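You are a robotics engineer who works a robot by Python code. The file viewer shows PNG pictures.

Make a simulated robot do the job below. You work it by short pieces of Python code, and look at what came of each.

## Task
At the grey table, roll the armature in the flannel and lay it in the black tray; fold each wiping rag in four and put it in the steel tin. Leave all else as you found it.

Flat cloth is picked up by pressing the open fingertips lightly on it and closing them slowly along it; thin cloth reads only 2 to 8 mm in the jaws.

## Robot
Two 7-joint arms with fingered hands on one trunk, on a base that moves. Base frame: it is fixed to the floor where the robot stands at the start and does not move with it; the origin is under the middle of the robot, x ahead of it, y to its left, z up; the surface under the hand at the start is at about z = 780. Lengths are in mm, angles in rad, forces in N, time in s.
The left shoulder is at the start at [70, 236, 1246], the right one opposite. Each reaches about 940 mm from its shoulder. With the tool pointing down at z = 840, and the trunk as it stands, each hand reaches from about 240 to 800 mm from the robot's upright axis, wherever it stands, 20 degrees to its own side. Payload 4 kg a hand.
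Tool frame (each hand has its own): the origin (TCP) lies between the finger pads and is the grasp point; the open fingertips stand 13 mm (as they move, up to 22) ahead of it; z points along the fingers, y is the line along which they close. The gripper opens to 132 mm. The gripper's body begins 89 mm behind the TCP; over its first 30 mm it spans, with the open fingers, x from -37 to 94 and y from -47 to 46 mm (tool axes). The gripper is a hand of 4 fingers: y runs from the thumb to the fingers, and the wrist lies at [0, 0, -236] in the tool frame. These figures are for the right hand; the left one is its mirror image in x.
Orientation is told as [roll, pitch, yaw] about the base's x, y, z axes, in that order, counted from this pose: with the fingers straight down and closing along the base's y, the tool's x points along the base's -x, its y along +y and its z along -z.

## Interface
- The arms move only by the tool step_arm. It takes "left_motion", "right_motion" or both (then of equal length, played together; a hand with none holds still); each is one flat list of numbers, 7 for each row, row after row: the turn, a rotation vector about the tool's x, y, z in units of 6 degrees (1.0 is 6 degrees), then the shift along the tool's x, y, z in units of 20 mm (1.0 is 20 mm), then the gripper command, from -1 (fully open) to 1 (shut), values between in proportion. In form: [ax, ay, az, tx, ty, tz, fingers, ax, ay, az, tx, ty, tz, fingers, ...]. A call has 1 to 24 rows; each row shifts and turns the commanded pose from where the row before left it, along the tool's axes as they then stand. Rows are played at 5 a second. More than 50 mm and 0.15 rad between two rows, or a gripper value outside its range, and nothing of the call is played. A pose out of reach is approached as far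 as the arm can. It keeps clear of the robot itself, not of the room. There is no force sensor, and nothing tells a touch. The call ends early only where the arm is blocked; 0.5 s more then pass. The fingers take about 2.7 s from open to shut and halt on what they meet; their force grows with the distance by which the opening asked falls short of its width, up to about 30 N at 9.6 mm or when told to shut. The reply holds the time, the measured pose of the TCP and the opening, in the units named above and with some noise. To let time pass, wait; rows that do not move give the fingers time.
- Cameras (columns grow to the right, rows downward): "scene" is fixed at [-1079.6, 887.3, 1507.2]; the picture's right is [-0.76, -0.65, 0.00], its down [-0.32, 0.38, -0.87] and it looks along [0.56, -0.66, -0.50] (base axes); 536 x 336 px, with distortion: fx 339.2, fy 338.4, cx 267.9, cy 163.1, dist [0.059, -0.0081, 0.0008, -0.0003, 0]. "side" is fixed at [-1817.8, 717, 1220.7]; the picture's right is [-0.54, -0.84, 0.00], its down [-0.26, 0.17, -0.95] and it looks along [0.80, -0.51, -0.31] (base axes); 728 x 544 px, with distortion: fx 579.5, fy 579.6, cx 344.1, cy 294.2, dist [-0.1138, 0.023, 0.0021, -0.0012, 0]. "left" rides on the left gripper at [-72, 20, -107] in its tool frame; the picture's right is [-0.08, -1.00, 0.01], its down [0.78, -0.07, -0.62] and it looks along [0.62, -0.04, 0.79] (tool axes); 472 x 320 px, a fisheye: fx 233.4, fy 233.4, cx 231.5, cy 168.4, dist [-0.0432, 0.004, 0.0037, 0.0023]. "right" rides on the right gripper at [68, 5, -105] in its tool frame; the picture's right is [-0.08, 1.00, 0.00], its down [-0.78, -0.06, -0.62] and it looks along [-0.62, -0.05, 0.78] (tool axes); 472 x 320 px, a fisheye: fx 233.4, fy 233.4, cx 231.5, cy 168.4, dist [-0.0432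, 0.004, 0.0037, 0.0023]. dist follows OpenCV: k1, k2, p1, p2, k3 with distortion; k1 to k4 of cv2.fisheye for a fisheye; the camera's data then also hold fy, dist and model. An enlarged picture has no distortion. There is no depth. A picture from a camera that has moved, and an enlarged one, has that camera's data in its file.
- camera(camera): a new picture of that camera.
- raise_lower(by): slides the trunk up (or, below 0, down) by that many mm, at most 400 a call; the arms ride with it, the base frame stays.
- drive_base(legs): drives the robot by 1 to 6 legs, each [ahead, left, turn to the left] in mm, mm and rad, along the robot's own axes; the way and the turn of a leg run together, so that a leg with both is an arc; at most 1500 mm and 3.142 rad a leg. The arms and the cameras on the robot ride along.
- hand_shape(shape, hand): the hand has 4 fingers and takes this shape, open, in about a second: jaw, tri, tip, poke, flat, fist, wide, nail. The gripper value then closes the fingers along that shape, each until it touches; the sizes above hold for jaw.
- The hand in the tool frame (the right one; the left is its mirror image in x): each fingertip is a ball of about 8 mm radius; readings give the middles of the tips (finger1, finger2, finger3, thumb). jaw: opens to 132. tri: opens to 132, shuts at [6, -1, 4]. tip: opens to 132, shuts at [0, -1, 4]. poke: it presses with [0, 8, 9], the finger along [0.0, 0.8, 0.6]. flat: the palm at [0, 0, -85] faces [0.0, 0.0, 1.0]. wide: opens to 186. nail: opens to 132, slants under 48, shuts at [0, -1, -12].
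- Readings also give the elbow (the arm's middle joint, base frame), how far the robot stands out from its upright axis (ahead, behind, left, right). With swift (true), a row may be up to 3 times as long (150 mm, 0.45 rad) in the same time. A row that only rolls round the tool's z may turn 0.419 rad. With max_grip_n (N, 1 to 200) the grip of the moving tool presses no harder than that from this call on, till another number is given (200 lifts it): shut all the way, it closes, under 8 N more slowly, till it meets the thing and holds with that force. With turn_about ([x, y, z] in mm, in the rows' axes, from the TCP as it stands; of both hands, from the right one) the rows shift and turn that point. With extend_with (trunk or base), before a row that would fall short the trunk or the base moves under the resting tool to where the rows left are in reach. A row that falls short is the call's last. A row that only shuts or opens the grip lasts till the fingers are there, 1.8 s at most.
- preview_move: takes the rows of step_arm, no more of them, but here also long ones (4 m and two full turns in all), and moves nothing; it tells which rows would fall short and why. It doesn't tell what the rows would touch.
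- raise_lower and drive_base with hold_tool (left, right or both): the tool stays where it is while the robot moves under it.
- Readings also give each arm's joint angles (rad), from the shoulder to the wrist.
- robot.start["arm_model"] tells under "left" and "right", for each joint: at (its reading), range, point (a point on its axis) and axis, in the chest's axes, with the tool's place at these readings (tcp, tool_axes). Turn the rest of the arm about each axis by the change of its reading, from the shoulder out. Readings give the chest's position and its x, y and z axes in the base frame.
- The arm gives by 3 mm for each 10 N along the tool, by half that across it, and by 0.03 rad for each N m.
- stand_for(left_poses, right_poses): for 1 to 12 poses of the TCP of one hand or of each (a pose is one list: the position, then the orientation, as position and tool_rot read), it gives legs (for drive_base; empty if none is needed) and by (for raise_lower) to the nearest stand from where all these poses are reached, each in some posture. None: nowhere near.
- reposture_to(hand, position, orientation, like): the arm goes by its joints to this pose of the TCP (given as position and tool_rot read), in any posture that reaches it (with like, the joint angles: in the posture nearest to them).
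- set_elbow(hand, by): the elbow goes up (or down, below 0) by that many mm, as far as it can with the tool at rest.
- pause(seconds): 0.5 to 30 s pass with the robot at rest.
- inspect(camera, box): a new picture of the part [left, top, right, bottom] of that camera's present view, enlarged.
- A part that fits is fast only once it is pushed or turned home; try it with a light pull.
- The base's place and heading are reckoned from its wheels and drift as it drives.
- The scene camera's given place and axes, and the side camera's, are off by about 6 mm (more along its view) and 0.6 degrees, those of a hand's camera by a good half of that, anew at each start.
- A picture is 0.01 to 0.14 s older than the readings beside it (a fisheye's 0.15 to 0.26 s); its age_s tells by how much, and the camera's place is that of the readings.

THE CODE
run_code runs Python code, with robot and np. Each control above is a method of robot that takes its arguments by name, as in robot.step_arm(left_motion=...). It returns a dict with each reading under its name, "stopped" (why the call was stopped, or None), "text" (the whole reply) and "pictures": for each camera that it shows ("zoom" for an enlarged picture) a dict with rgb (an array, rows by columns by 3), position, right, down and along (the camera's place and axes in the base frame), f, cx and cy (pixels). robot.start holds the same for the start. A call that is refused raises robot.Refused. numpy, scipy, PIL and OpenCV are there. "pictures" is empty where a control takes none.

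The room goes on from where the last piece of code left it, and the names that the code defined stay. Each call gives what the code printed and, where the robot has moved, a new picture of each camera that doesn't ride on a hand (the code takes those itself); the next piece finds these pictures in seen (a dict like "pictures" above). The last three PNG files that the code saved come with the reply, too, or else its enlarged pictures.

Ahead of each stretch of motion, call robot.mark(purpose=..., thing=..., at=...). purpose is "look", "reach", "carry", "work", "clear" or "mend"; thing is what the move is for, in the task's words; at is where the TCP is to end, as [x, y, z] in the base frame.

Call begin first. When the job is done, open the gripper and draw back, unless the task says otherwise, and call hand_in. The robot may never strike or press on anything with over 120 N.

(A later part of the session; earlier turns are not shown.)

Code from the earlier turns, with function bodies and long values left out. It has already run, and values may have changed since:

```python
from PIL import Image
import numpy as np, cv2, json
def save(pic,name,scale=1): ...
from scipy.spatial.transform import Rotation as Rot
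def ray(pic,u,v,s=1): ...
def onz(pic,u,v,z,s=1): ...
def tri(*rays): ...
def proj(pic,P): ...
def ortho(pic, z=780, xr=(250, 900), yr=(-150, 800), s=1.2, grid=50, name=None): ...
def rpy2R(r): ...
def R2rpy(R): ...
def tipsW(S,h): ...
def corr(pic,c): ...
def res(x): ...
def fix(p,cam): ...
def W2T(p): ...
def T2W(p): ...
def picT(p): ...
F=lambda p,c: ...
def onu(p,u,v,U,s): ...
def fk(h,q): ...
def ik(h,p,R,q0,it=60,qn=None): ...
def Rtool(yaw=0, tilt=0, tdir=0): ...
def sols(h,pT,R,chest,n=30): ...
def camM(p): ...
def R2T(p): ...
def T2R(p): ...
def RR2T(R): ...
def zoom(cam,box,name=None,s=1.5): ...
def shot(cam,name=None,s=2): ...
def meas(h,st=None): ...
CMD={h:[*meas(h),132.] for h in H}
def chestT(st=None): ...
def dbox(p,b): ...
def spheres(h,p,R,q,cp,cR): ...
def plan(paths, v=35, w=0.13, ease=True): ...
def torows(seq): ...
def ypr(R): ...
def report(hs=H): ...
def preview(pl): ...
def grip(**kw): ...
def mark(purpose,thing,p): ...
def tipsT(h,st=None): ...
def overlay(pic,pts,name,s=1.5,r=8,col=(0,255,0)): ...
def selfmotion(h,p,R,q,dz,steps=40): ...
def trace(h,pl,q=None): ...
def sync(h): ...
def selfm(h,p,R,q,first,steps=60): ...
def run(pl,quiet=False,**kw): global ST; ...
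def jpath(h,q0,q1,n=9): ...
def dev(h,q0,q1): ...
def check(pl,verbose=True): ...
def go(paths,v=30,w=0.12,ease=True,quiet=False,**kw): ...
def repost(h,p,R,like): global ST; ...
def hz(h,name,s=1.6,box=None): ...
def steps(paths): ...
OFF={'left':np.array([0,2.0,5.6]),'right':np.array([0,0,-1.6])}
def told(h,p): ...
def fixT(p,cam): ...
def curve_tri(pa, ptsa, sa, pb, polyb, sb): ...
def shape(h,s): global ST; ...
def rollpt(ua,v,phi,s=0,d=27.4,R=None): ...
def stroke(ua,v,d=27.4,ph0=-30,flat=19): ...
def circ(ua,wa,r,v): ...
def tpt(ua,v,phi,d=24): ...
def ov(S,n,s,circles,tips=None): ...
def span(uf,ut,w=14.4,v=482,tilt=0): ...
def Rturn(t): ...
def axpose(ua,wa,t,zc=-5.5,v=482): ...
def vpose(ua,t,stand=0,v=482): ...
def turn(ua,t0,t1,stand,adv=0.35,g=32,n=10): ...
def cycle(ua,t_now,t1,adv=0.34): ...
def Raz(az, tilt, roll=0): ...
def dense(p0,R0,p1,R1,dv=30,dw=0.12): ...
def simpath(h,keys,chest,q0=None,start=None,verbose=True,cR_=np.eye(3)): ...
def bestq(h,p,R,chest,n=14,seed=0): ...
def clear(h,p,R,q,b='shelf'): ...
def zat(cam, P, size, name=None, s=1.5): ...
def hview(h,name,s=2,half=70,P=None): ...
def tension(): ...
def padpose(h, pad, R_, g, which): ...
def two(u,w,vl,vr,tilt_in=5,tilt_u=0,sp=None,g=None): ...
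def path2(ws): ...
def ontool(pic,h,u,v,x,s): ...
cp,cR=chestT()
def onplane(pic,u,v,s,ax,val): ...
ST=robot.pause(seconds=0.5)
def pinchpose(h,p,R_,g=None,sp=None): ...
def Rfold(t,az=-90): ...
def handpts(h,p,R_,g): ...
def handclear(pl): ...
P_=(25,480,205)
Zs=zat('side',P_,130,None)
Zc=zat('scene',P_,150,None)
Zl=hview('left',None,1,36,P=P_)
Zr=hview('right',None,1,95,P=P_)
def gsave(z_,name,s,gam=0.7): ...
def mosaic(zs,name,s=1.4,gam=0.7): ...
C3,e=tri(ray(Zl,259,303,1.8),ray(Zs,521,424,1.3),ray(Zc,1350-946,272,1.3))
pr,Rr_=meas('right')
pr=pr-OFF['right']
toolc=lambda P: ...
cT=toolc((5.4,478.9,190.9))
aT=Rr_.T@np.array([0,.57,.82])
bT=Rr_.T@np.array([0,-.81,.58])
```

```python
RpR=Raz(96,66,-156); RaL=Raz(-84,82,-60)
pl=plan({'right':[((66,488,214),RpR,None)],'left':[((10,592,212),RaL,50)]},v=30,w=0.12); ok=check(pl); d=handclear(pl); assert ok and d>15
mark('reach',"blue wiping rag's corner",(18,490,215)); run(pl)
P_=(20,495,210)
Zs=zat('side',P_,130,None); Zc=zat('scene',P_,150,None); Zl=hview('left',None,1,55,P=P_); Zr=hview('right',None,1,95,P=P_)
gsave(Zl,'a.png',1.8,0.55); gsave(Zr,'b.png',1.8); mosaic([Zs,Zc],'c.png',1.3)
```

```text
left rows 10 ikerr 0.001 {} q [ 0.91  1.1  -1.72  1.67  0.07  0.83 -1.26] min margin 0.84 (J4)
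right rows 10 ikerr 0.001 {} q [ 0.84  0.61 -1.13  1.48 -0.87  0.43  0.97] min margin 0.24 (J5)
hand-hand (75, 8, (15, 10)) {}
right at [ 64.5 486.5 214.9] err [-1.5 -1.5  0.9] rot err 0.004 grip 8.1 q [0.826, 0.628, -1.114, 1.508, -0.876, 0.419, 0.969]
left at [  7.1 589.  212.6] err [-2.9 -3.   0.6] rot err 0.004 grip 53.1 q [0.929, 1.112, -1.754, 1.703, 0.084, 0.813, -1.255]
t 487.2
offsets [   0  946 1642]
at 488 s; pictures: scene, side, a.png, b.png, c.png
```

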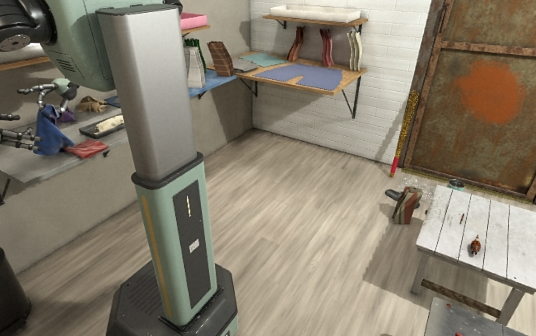

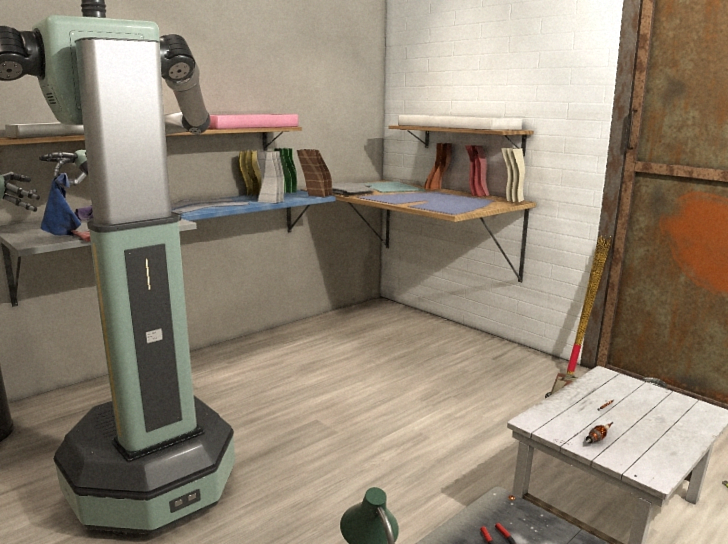

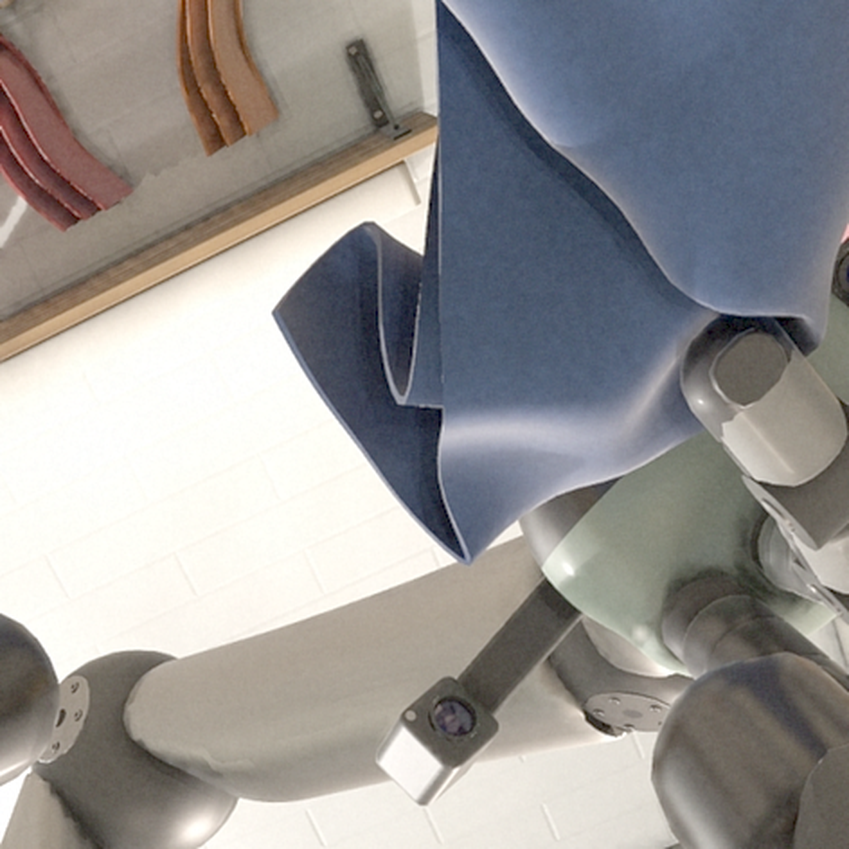

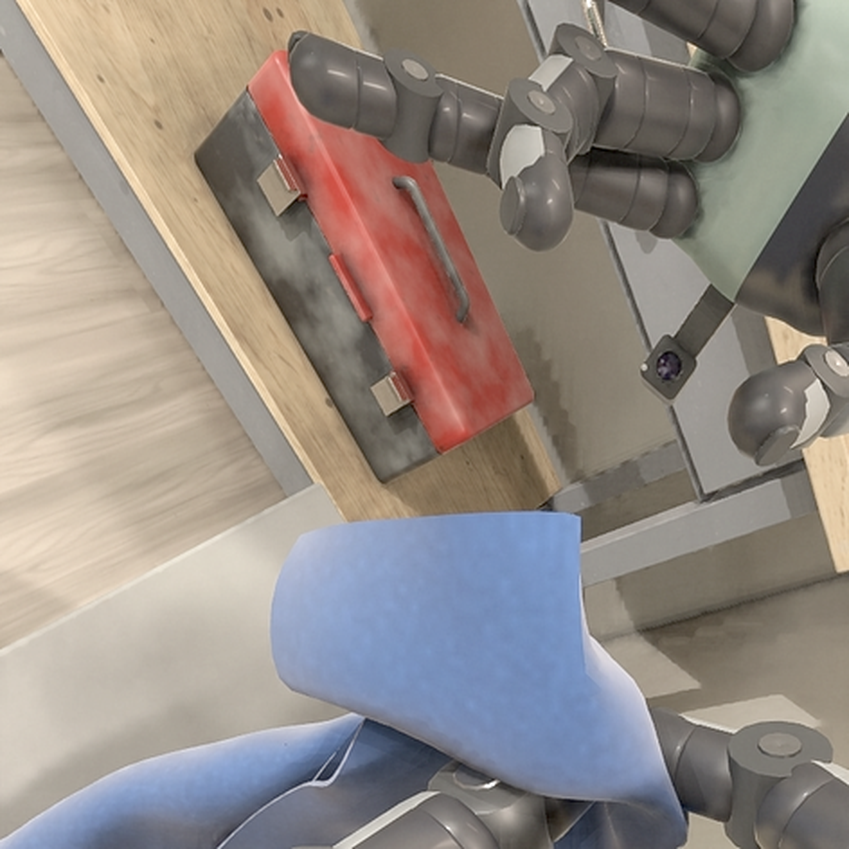

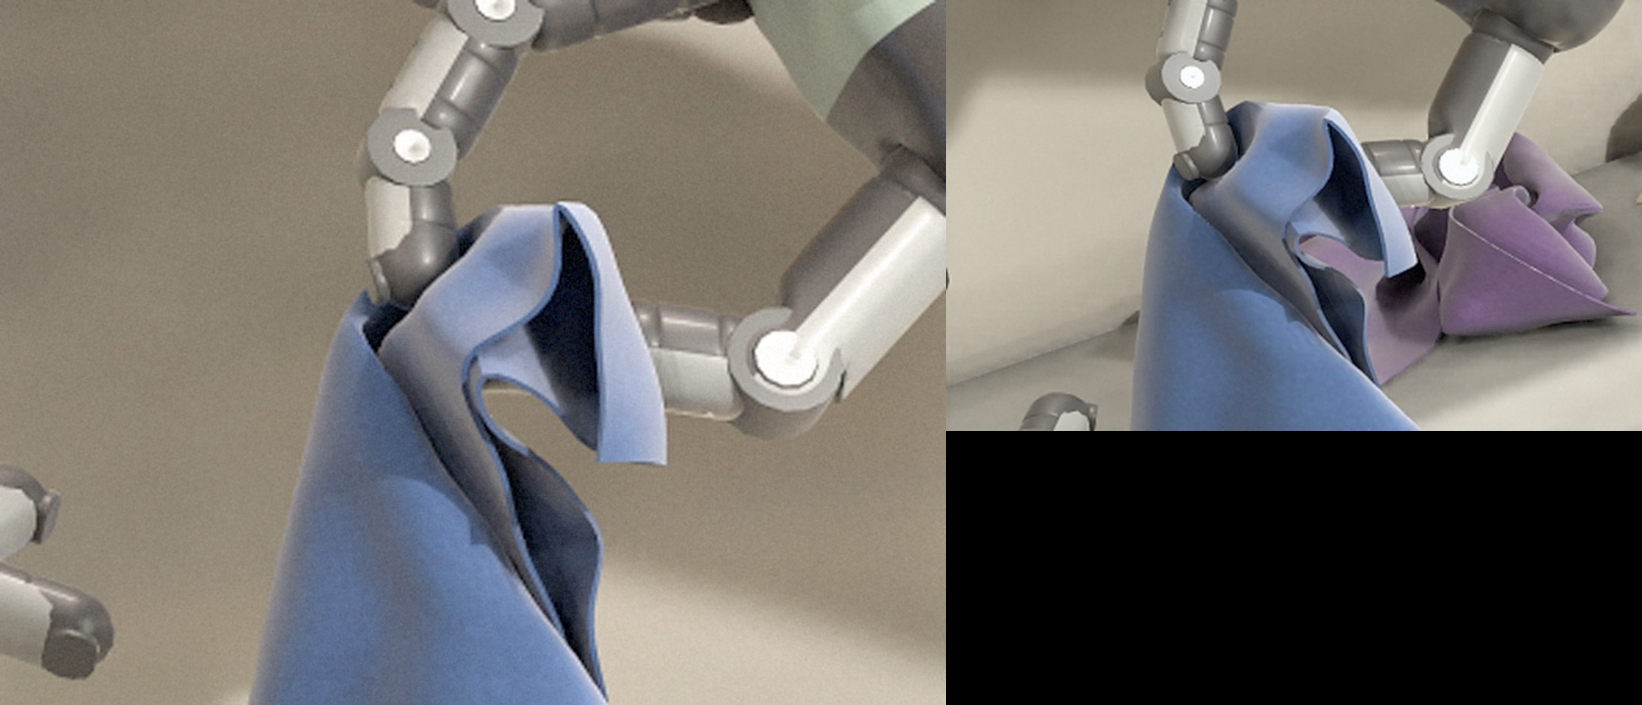

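```python
C3,e=tri(ray(Zl,274,316,1.8),ray(Zs,599,461,1.3),ray(Zc,1388-946,277,1.3)); print('corner',C3.round(1),e)
print('with right cam',tri(ray(Zl,274,316,1.8),ray(Zs,599,461,1.3),ray(Zr,579,516,1.8)))
Ae=tri(ray(Zl,468,560,1.8),ray(Zs,560,207,1.3)); print('hem A end',Ae)
print('A'); curve_tri(Zl,[(310,376),(345,430),(390,488),(430,530)],1.8,Zs,[(599,461),(602,400),(599,330),(592,270),(575,228),(560,207)],1.3)
print('B'); curve_tri(Zl,[(295,285),(330,250),(368,223)],1.8,Zs,[(599,461),(630,462),(666,464)],1.3)
print('B by right'); curve_tri(Zl,[(295,285),(330,250),(368,223)],1.8,Zr,[(579,516),(540,512),(450,513),(350,523),(302,535),(280,575)],1.8)
print('B cont'); curve_tri(Zl,[(378,270),(385,350),(402,402)],1.8,Zs,[(598,455),(575,430),(545,398),(510,378),(485,376)],1.3)
print('rest hem'); curve_tri(Zl,[(445,510),(440,440),(441,350),(440,250),(438,150)],1.8,Zs,[(560,207),(556,270),(540,305),(495,340),(468,365),(470,420),(505,490),(512,555),(560,630)],1.3)
print(tipsT('left')-OFF['left'])
print('own tips seen',tri(ray(Zs,80,635,1.3),ray(Zr,537,213,1.8)))
```

```text
corner [ 11.6 477.9 187.8] [0.4, 0.7, 1.0]
with right cam (array([ 18.82, 487.33, 198.76]), [13.6, 15.7, 27.7])
hem A end (array([ 23.32, 474.03, 233.69]), [1.6, 1.6])
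A
(310, 376) [ 12.9 475.4 197.8] [0.0, 0.0]
(345, 430) [ 14.2 474.  206.8] [0.1, 0.1]
(390, 488) [ 16.7 472.5 217.6] [0.0, 0.0]
(430, 530) [ 19.6 472.2 225.9] [0.1, 0.1]
B
(295, 285) [ 15.8 469.  186.9] [0.0, 0.0]
(330, 250) [ 22.1 463.3 185.6] [0.0, 0.0]
(368, 223) [ 28.4 461.6 184.8] [0.0, 0.0]
B by right
(295, 285) [ 16.6 498.  183. ] [0.0, 0.0]
(330, 250) [ 22.2 520.1 178.4] [0.1, 0.1]
(368, 223) [ 26.5 534.8 175.9] [0.1, 0.1]
B cont
(378, 270) [ 26.9 474.5 189.2] [0.0, 0.0]
(385, 350) [ 23.6 481.1 197.8] [0.1, 0.1]
(402, 402) [ 23.  487.7 203.6] [0.1, 0.1]
rest hem
(445, 510) [ 22.8 477.8 222.5] [0.0, 0.0]
(440, 440) [ 25.6 490.7 209.7] [0.0, 0.0]
(441, 350) [ 30.  494.4 198.4] [0.0, 0.0]
(440, 250) [ 34.5 491.2 187.8] [0.0, 0.0]
(438, 150) [ 38.8 488.2 177.5] [0.1, 0.1]
[[-73.03 601.22 137.78]
 [-21.95 581.38 189.89]
 [-95.2  593.87 177.07]
 [ 40.52 583.59 224.82]]
own tips seen (array([-21.73, 585.52, 178.73]), [11.7, 11.7])
at 488 s; pictures: none, as the robot has not moved
```

```python
def offs(h,pic,s,idx,uv):
    t=(tipsT(h)-OFF[h])[idx]; o,d=ray(pic,*uv,s); q=o+d*((t-o)@d); return (q-t).round(1)
print('finger',offs('left',Zs,1.3,1,(78,632)),'thumb',offs('left',Zs,1.3,3,(12,505)))
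print('left cam finger',offs('left',Zl,1.8,1,(-25,690)),'thumb',offs('left',Zl,1.8,3,(770,770)))
RgL=Raz(-62,90,-86)
simpath('left',[('g',padpose('left',(30,473,198),RgL,30,-1),RgL)],cp)
W_=[((8,522,199),Raz(-66,89,-82),46),((8,493,198),RgL,44),((27,484,198),RgL,40)]
pl=plan({'left':[(padpose('left',p,R_,g,-1),R_,g) for p,R_,g in W_]},v=18,w=0.11); check(pl); handclear(pl)
print(np.array([p-OFF['left']-[2,1,-0.9]+R_@np.array((0,-g/2-9,4)) for p,R_,g in pl['left']]).round().tolist())
```

```text
finger [ -2.9  -0.8 -20.6] thumb [ -6.5  -8.3 -38.8]
left cam finger [ 4.3 -1.7 -0.9] thumb [-2.  -1.5 -2.1]
g        e0.000 mg 0.69 J4  [ 0.55  0.88 -1.6   1.82  0.46  0.33 -0.89] elbow [-245.  943.  385.]
left rows 9 ikerr 0.001 {} q [ 0.55  0.9  -1.61  1.83  0.47  0.34 -0.89] min margin 0.64 (J4)
hand-hand (15, 9, (15, 15)) {}
[[38.0, 586.0, 224.0], [34.0, 581.0, 220.0], [25.0, 569.0, 213.0], [17.0, 557.0, 207.0], [12.0, 543.0, 203.0], [9.0, 529.0, 200.0], [8.0, 512.0, 198.0], [8.0, 495.0, 198.0], [17.0, 486.0, 198.0], [27.0, 484.0, 198.0]]
at 488 s; pictures: none, as the robot has not moved
```

```python
print((proj(Zs,tipsT('left')-OFF['left'])+0.5)*1.3)
print('finger',offs('left',Zs,1.3,1,(12,505)),'outer',offs('left',Zs,1.3,2,(78,632)))
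print('right finger',offs('right',Zs,1.3,1,(415,263)))
```

```text
[[ 51.29 849.49]
 [ 49.86 518.89]
 [ 91.87 640.59]
 [-81.52 296.41]]
finger [1.5 5.6 2.7] outer [0.6 1.9 1.5]
right finger [0.4 0.6 2.2]
at 488 s; pictures: none, as the robot has not moved
```

```python
W_=[((7,520,198),Raz(-66,89,-82),46),((7,491,197),RgL,44),((26,482,197),RgL,40)]
pl=plan({'left':[(padpose('left',p,R_,g,-1),R_,g) for p,R_,g in W_]},v=16,w=0.11); assert check(pl)
run(pl)
P_=(22,475,205)
Zs=zat('side',P_,130,None); Zc=zat('scene',P_,150,None); Zl=hview('left',None,1,70,P=P_); Zr=hview('right',None,1,95,P=P_)
gsave(Zl,'a.png',1.8,0.55); gsave(Zr,'b.png',1.8); mosaic([Zs,Zc],'c.png',1.3); print(tipsT('left')-OFF['left'])
```

```text
left rows 10 ikerr 0.001 {} q [ 0.55  0.9  -1.61  1.83  0.47  0.34 -0.89] min margin 0.64 (J4)
left at [ -2.  473.3 199.8] err [-2.6 -1.6  0.1] rot err 0.005 grip 40.2 q [0.546, 0.902, -1.618, 1.847, 0.475, 0.335, -0.904]
t 490.6
offsets [   0  946 1642]
[[-94.86 434.35 163.71]
 [-24.62 453.35 191.71]
 [-99.95 433.64 209.88]
 [ 25.94 481.82 196.57]]
at 491 s; pictures: scene, side, a.png, b.png, c.png
```

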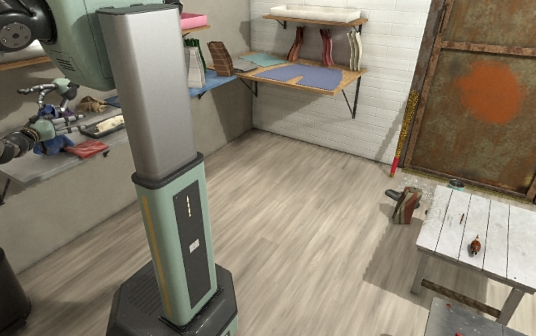

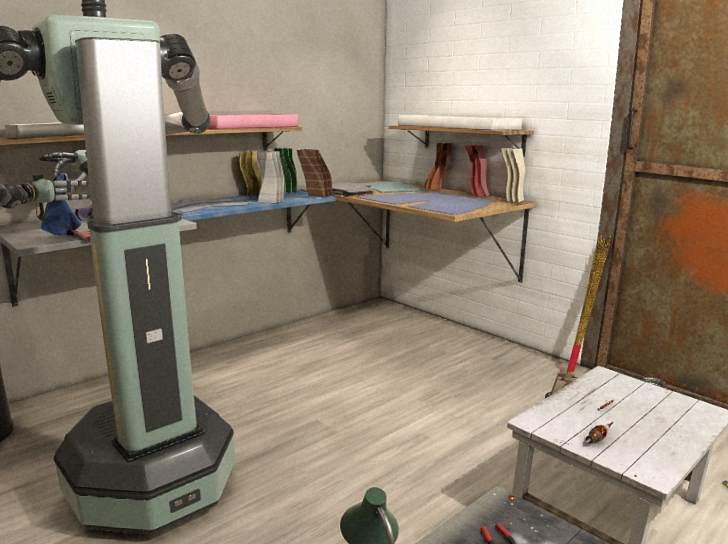

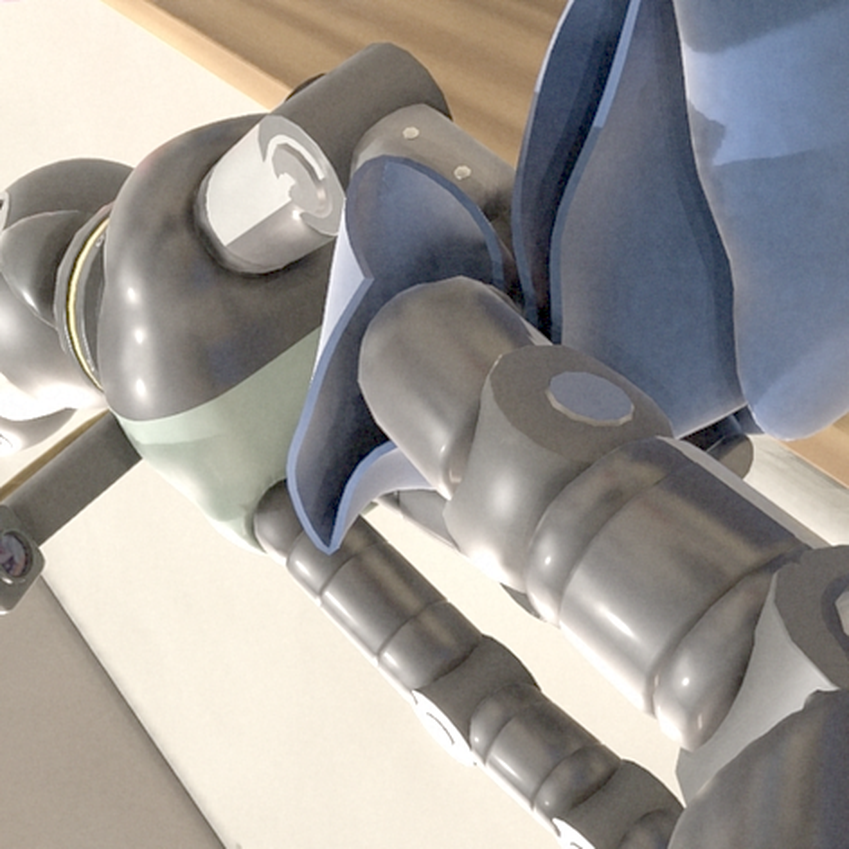

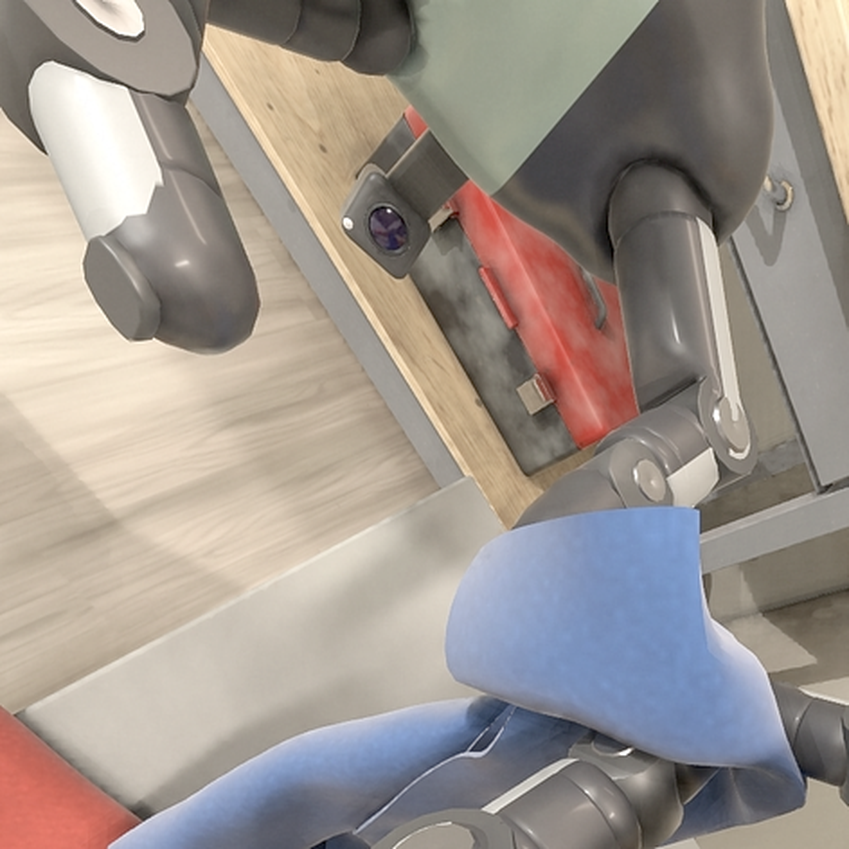

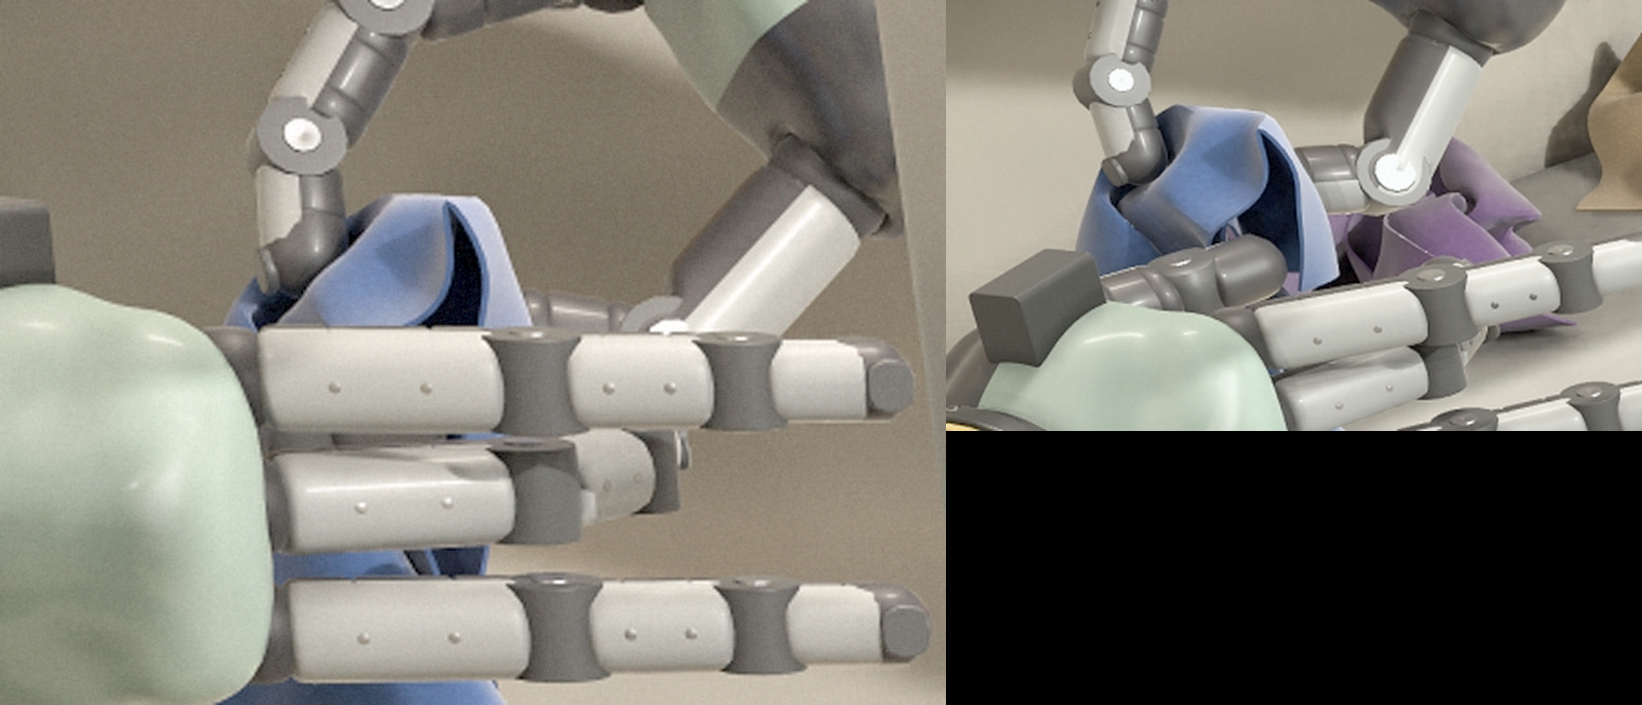

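```python
C3,e=tri(ray(Zl,372,277,1.8),ray(Zc,1303-946,288,1.3)); print('corner',C3.round(1),e)
print('thumb',tri(ray(Zl,440,360,1.8),ray(Zc,1255-946,265,1.3)))
print('A'); curve_tri(Zl,[(345,320),(318,390),(290,478),(328,548)],1.8,Zc,[(357,288),(358,240),(350,195),(335,150),(318,128)],1.3)
print('B'); curve_tri(Zl,[(352,240),(346,200),(360,168)],1.8,Zc,[(357,288),(375,285),(393,275)],1.3)
p,R_=meas('left'); print('corner in tool',(R_.T@(C3-(p-OFF['left']))).round(1), ST['left_fingertips'])
```

```text
corner [ 17.1 478.4 184.5] [2.6, 2.6]
thumb (array([ 23.37, 485.02, 192.81]), [3.8, 3.8])
A
(345, 320) [ 12.3 480.8 186.6] [2.3, 2.3]
(318, 390) [  6.  484.6 189.7] [1.4, 1.4]
(290, 478) [ -1.  489.1 193.4] [0.0, 0.0]
(328, 548) [ 17.4 474.3 221.4] [0.0, 0.0]
B
(352, 240) [ 20.1 468.  184.7] [0.5, 0.5]
(346, 200) [ 22.3 465.6 182.8] [2.0, 2.0]
(360, 168) [ 25.8 463.5 181.1] [2.5, 2.5]
corner in tool [-11.1 -19.5   2.6] [[-23.5, 101.3, -10.4], [-0.5, 28.5, 5.4], [22.9, 102.9, -12.2], [0.3, -29.7, 3.7]]
at 491 s; pictures: none, as the robot has not moved
```

```python
th=np.array([26,482,197.])+RgL[:,2]*15+RgL[:,1]*2+[0,0,1]
go({'left':[(padpose('left',th,RgL,22,-1),RgL,22)]},v=10)
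Zc=zat('scene',P_,150,None); Zl=hview('left',None,1,70); Zr=hview('right',None,1,95,P=P_)
gsave(Zl,'a.png',1.8,0.55); gsave(Zr,'b.png',1.8); gsave(Zc,'c.png',1.8); print(tipsT('left')-OFF['left'])
```

```text
left rows 3 ikerr 0.000 {} q [ 0.57  0.87 -1.6   1.8   0.46  0.33 -0.88] min margin 0.68 (J4)
left at [ 11.5 463.4 200.8] err [-2.3 -1.6 -0.4] rot err 0.005 grip 24.3 q [0.562, 0.869, -1.602, 1.819, 0.456, 0.323, -0.89]
t 491.7
[[-80.61 424.65 166.46]
 [ -2.91 448.5  193.89]
 [-83.59 423.63 210.95]
 [ 32.02 469.1  196.72]]
at 492 s; pictures: scene, side, a.png, b.png, c.png
```

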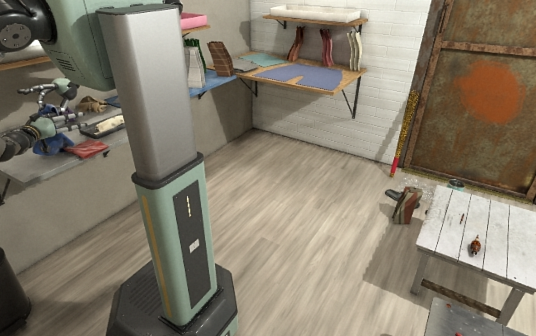

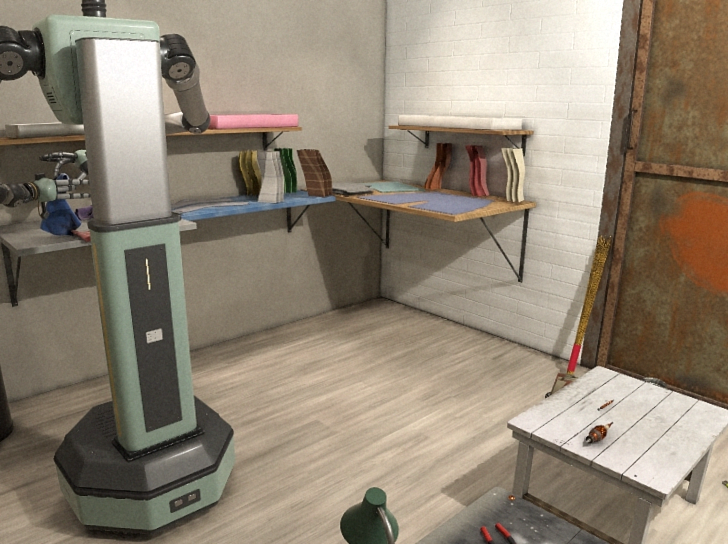

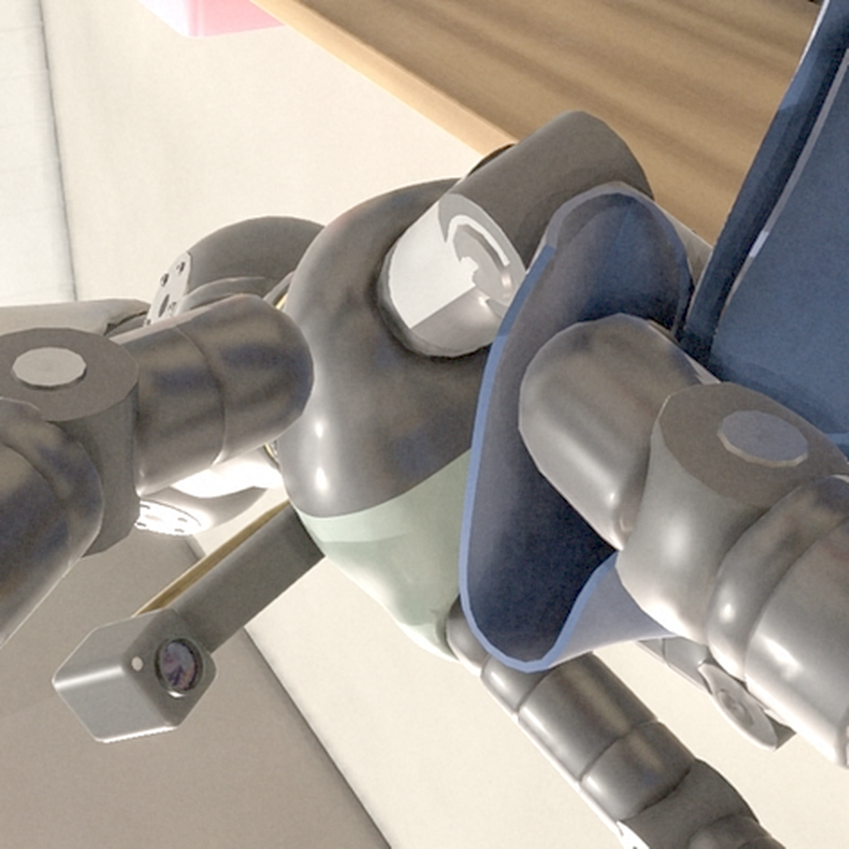

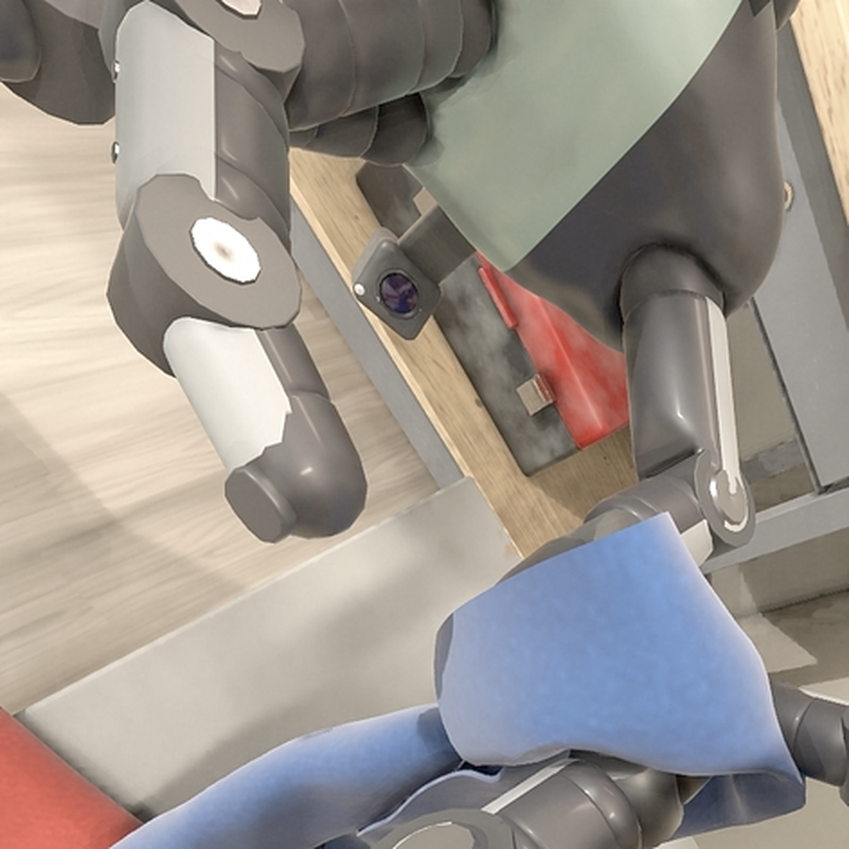

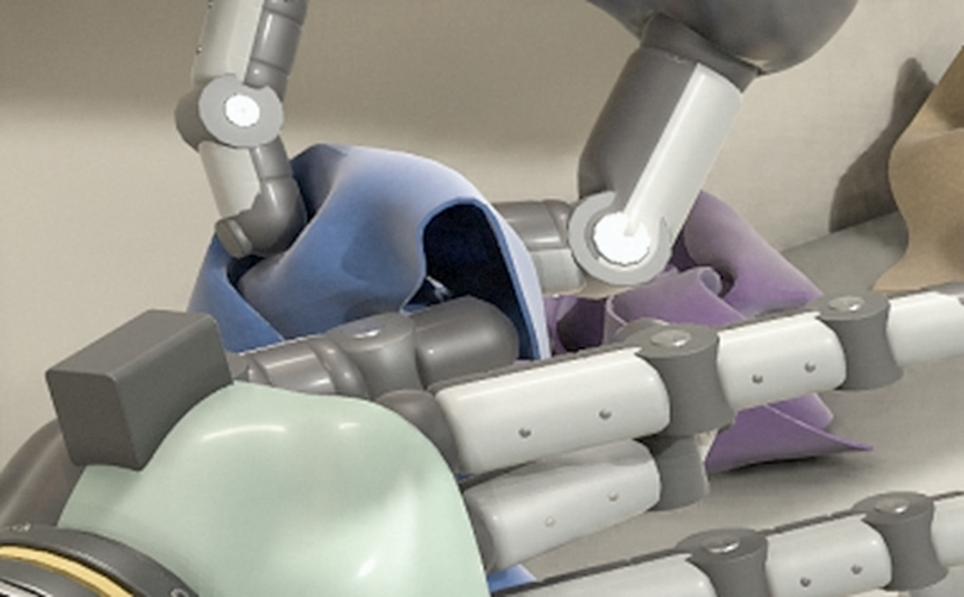

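```python
o_=offs('left',Zr,1.8,1,(308,478)); print('finger offset in right cam',o_, 'own', offs('left',Zl,1.8,1,(245,362)), offs('left',Zl,1.8,3,(605,400)))
Zr2=dict(Zr); Zr2['position']=Zr['position']-o_
p,R_=meas('left'); p=p-OFF['left']
out=curve_tri(Zl,[(615,186),(575,200),(548,235),(505,325),(480,400),(465,550),(475,635),(535,668)],1.8,Zr2,[(470,765),(442,720),(435,660),(440,625),(455,610),(500,582),(580,543),(668,513),(690,545)],1.8)
for c,e in out: print((R_.T@(c-p)).round(1),e)
print(ST['left_fingertips'])
```

```text
finger offset in right cam [3.  5.8 3.5] own [ 2.9 -0.6 -2.7] [-1.3 -3.5 -2.8]
(615, 186) [ 41.3 449.7 180. ] [0.0, 0.0]
(575, 200) [ 36.1 450.1 180.4] [0.0, 0.0]
(548, 235) [ 35.7 446.8 185.6] [0.0, 0.0]
(505, 325) [ 20.8 461.3 185.2] [0.0, 0.0]
(480, 400) [ 19.8 459.9 194.2] [0.0, 0.0]
(465, 550) [ 19.  460.7 212.3] [0.1, 0.1]
(475, 635) [ 19.7 463.2 222.9] [0.0, 0.0]
(535, 668) [ 21.3 472.2 220.7] [0.1, 0.1]
[-16.6 -19.8  24.2] [0.0, 0.0]
[-15.9 -15.4  21.4] [0.0, 0.0]
[-10.6 -13.9  24.1] [0.0, 0.0]
[-10.5  -7.5   4.4] [0.0, 0.0]
[-1.5 -6.5  5.2] [0.0, 0.0]
[16.6 -7.5  4. ] [0.1, 0.1]
[ 27.1 -10.    2.1] [0.0, 0.0]
[ 24.5 -15.4  -5. ] [0.1, 0.1]
[[-21.8, 100.4, -10.3], [0.0, 18.8, 4.7], [22.8, 100.4, -10.8], [0.0, -21.8, 2.7]]
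at 492 s; pictures: none, as the robot has not moved
```

```python
RgL=Raz(-34,90,-86)
th=np.array([33,464,197.])
pl=plan({'left':[(padpose('left',th,RgL,18,-1),RgL,18)]},v=10,w=0.1); ok=check(pl); d=handclear(pl); assert ok and d>5
run(pl)
Zc=zat('scene',P_,150,None); Zl=hview('left',None,1,70); Zr=hview('right',None,1,95,P=P_)
gsave(Zl,'a.png',1.8,0.55); gsave(Zr,'b.png',1.8); gsave(Zc,'c.png',1.8); print(tipsT('left')-OFF['left'])
```

```text
left rows 7 ikerr 0.000 {} q [ 0.3   0.66 -1.53  1.87  0.88 -0.04 -1.17] min margin 0.59 (J5)
hand-hand (4, 4, (15, 16)) {}
Traceback (most recent call last):
  File "code216", line 3, in <module>
    pl=plan({'left':[(padpose('left',th,RgL,18,-1),RgL,18)]},v=10,w=0.1); ok=check(pl); d=handclear(pl); assert ok and d>5
                                                                                                                ^^^^^^^^^^
AssertionError
at 492 s; pictures: none, as the robot has not moved
```

```python
print(handpts('right',*CMD['right'])[0][15:18].round())
th=np.array([29,463,197.])
pl=plan({'left':[(padpose('left',th,RgL,18,-1),RgL,18)]},v=10,w=0.1); ok=check(pl); d=handclear(pl); assert ok and d>=4
run(pl)
Zc=zat('scene',P_,150,None); Zl=hview('left',None,1,70); Zr=hview('right',None,1,95,P=P_)
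gsave(Zl,'a.png',1.8,0.55); gsave(Zr,'b.png',1.8); gsave(Zc,'c.png',1.8); print(tipsT('left')-OFF['left'])
```

```text
[[ 62. 488. 206.]
 [ 59. 465. 203.]
 [ 55. 431. 200.]]
left rows 7 ikerr 0.000 {} q [ 0.3   0.66 -1.54  1.88  0.89 -0.04 -1.18] min margin 0.58 (J5)
hand-hand (6, 1, (15, 16)) {}
left at [ 15.5 451.6 201. ] err [-2.2 -1.8  0.6] rot err 0.007 grip 17.7 q [0.297, 0.658, -1.548, 1.888, 0.897, -0.04, -1.196]
t 493.9
[[-51.53 373.82 164.67]
 [ 10.26 433.71 194.32]
 [-52.57 370.34 209.75]
 [ 28.79 462.32 195.76]]
at 494 s; pictures: scene, side, a.png, b.png, c.png
```

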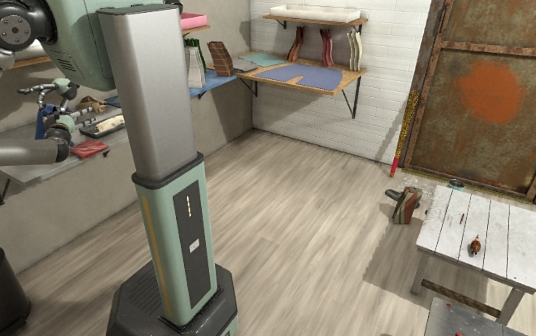

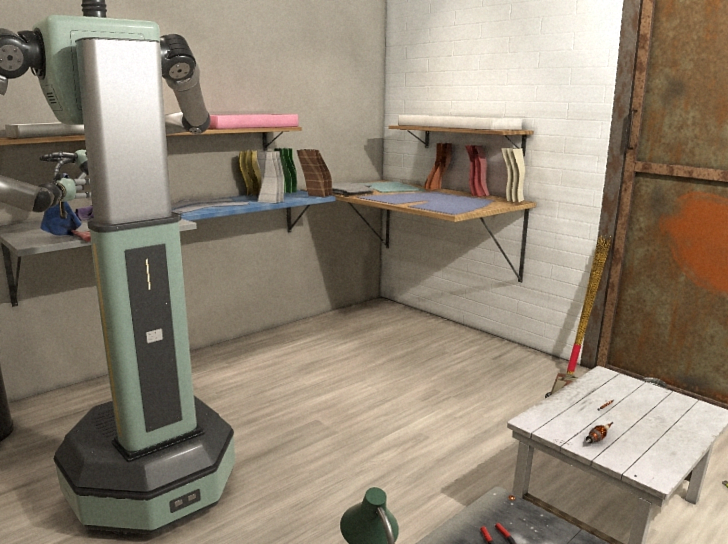

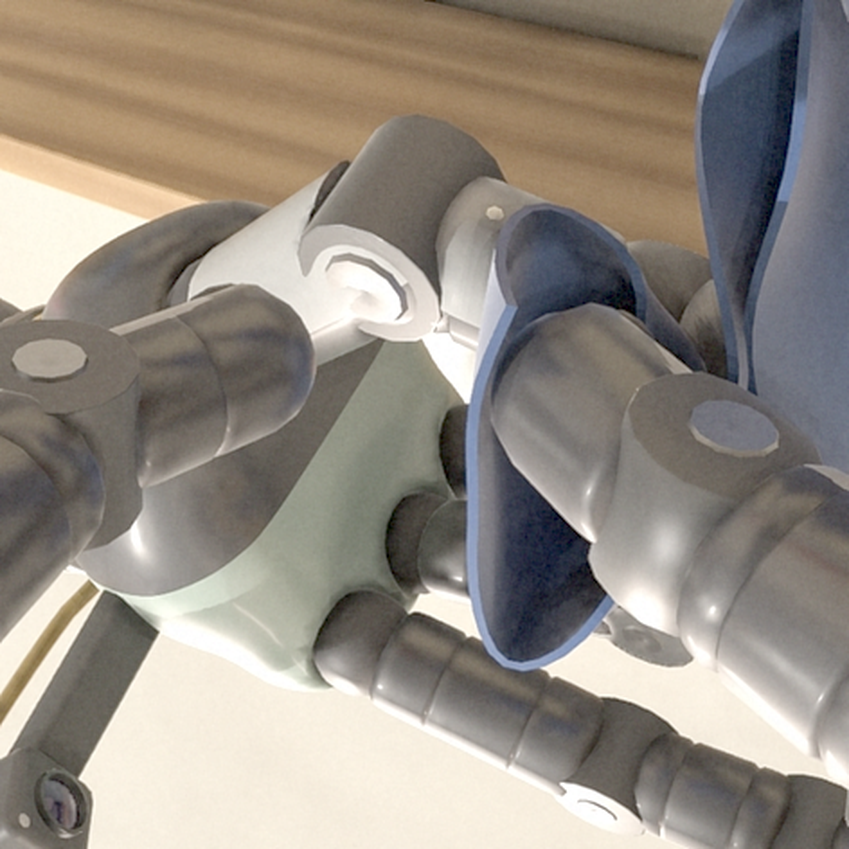

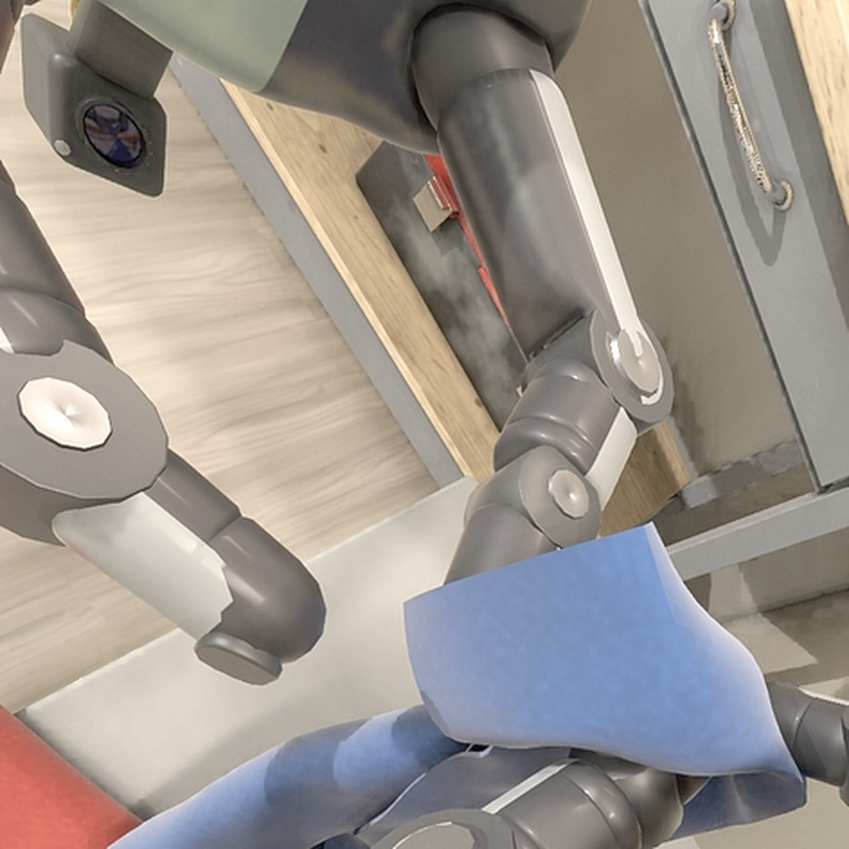

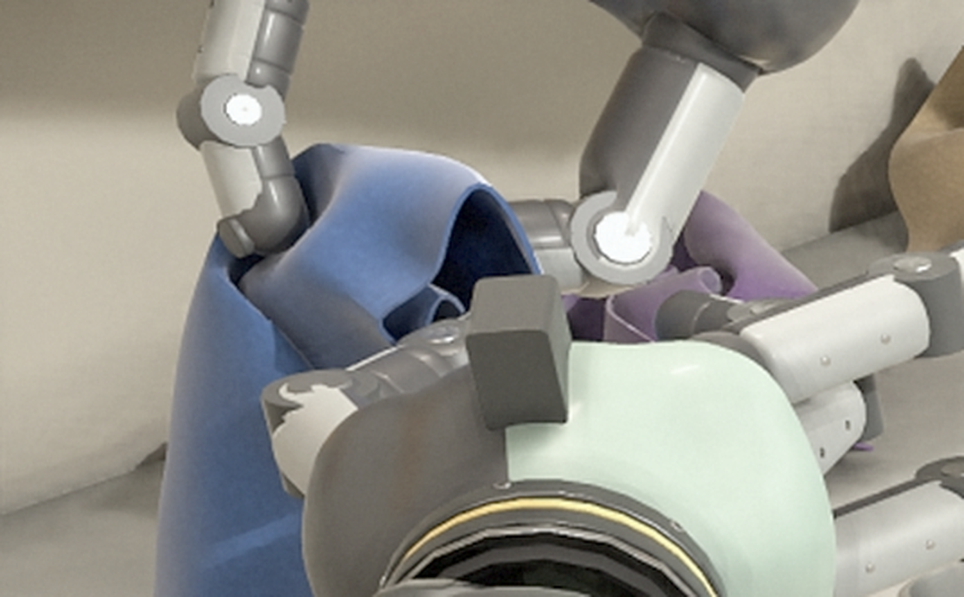

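```python
o_=offs('left',Zr,1.8,1,(270,612)); print('finger offset in right cam',o_, 'own', offs('left',Zl,1.8,1,(245,355)), offs('left',Zl,1.8,3,(580,390)))
Zr2=dict(Zr); Zr2['position']=Zr['position']-o_
p,R_=meas('left'); p=p-OFF['left']
c,e=tri(ray(Zl,513,308,1.8),ray(Zr2,405,604,1.8)); print('corner',(R_.T@(c-p)).round(1),e)
out=curve_tri(Zl,[(540,208),(503,240),(480,390),(473,500),(480,620)],1.8,Zr2,[(470,745),(435,720),(412,660),(405,604),(480,578),(560,552),(650,523)],1.8)
for c,e in out: print((R_.T@(c-p)).round(1),e)
print(ST['left_fingertips'])
```

```text
finger offset in right cam [0.8 5.  2.5] own [ 1.3 -1.8 -3.4] [ 0.2 -2.8 -2. ]
corner [-14.8  -7.3  -2. ] [1.0, 1.0]
(540, 208) [ 36.1 450.2 180.1] [0.4, 0.4]
(503, 240) [ 34.7 447.4 184.1] [0.7, 0.7]
(480, 390) [ 18.2 454.2 189.9] [0.1, 0.1]
(473, 500) [ 19.  454.1 203.4] [0.0, 0.0]
(480, 620) [ 20.4 455.3 220.3] [0.0, 0.0]
[-16.2 -10.9  16.7] [0.4, 0.4]
[-12.1  -8.1  17.1] [0.7, 0.7]
[-5.9 -4.9 -0.3] [0.1, 0.1]
[ 7.6 -6.3  0.4] [0.0, 0.0]
[24.2 -9.4  1. ] [0.0, 0.0]
[[-23.1, 102.3, -13.1], [0.1, 16.1, 4.6], [22.1, 102.4, -11.8], [-1.0, -18.0, 3.9]]
at 494 s; pictures: none, as the robot has not moved
```

```python
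RgL=Raz(-28,90,-86)
th=np.array([33,461.5,196.5])
pl=steps({'left':[(padpose('left',(31,462.3,196.7),Raz(-31,90,-86),16,-1),Raz(-31,90,-86),16),(padpose('left',th,RgL,14,-1),RgL,14),(padpose('left',th,RgL,7,-1),RgL,7),(padpose('left',th,RgL,2,-1),RgL,0),(None,None,-18),(None,None,-18)]})
assert check(pl); handclear(pl)
run(pl,max_grip_n=14); print(ST['left_fingertips'])
Zl=hview('left',None,1,60); Zr=hview('right',None,1,80,P=P_)
gsave(Zl,'a.png',1.8,0.55); gsave(Zr,'b.png',1.8); print(tipsT('left')-OFF['left'])
```

```text
left rows 6 ikerr 0.000 {} q [ 0.26  0.6  -1.52  1.86  0.97 -0.09 -1.23] min margin 0.49 (J5)
hand-hand (4, 2, (15, 16)) {}
left at [ 24.6 456.  200.6] err [-2.2 -1.6  0.1] rot err 0.006 grip 0.0 q [0.255, 0.599, -1.517, 1.868, 0.976, -0.08, -1.248]
t 495.9
[[-23.1, 102.5, -12.7], [0.0, 7.7, 6.7], [22.8, 98.8, -9.2], [-0.7, -9.8, 4.9]]
[[-34.14 371.4  164.57]
 [ 26.85 444.08 194.47]
 [-31.01 370.17 210.63]
 [ 33.56 460.35 195.02]]
at 497 s; pictures: scene, side, a.png, b.png
```

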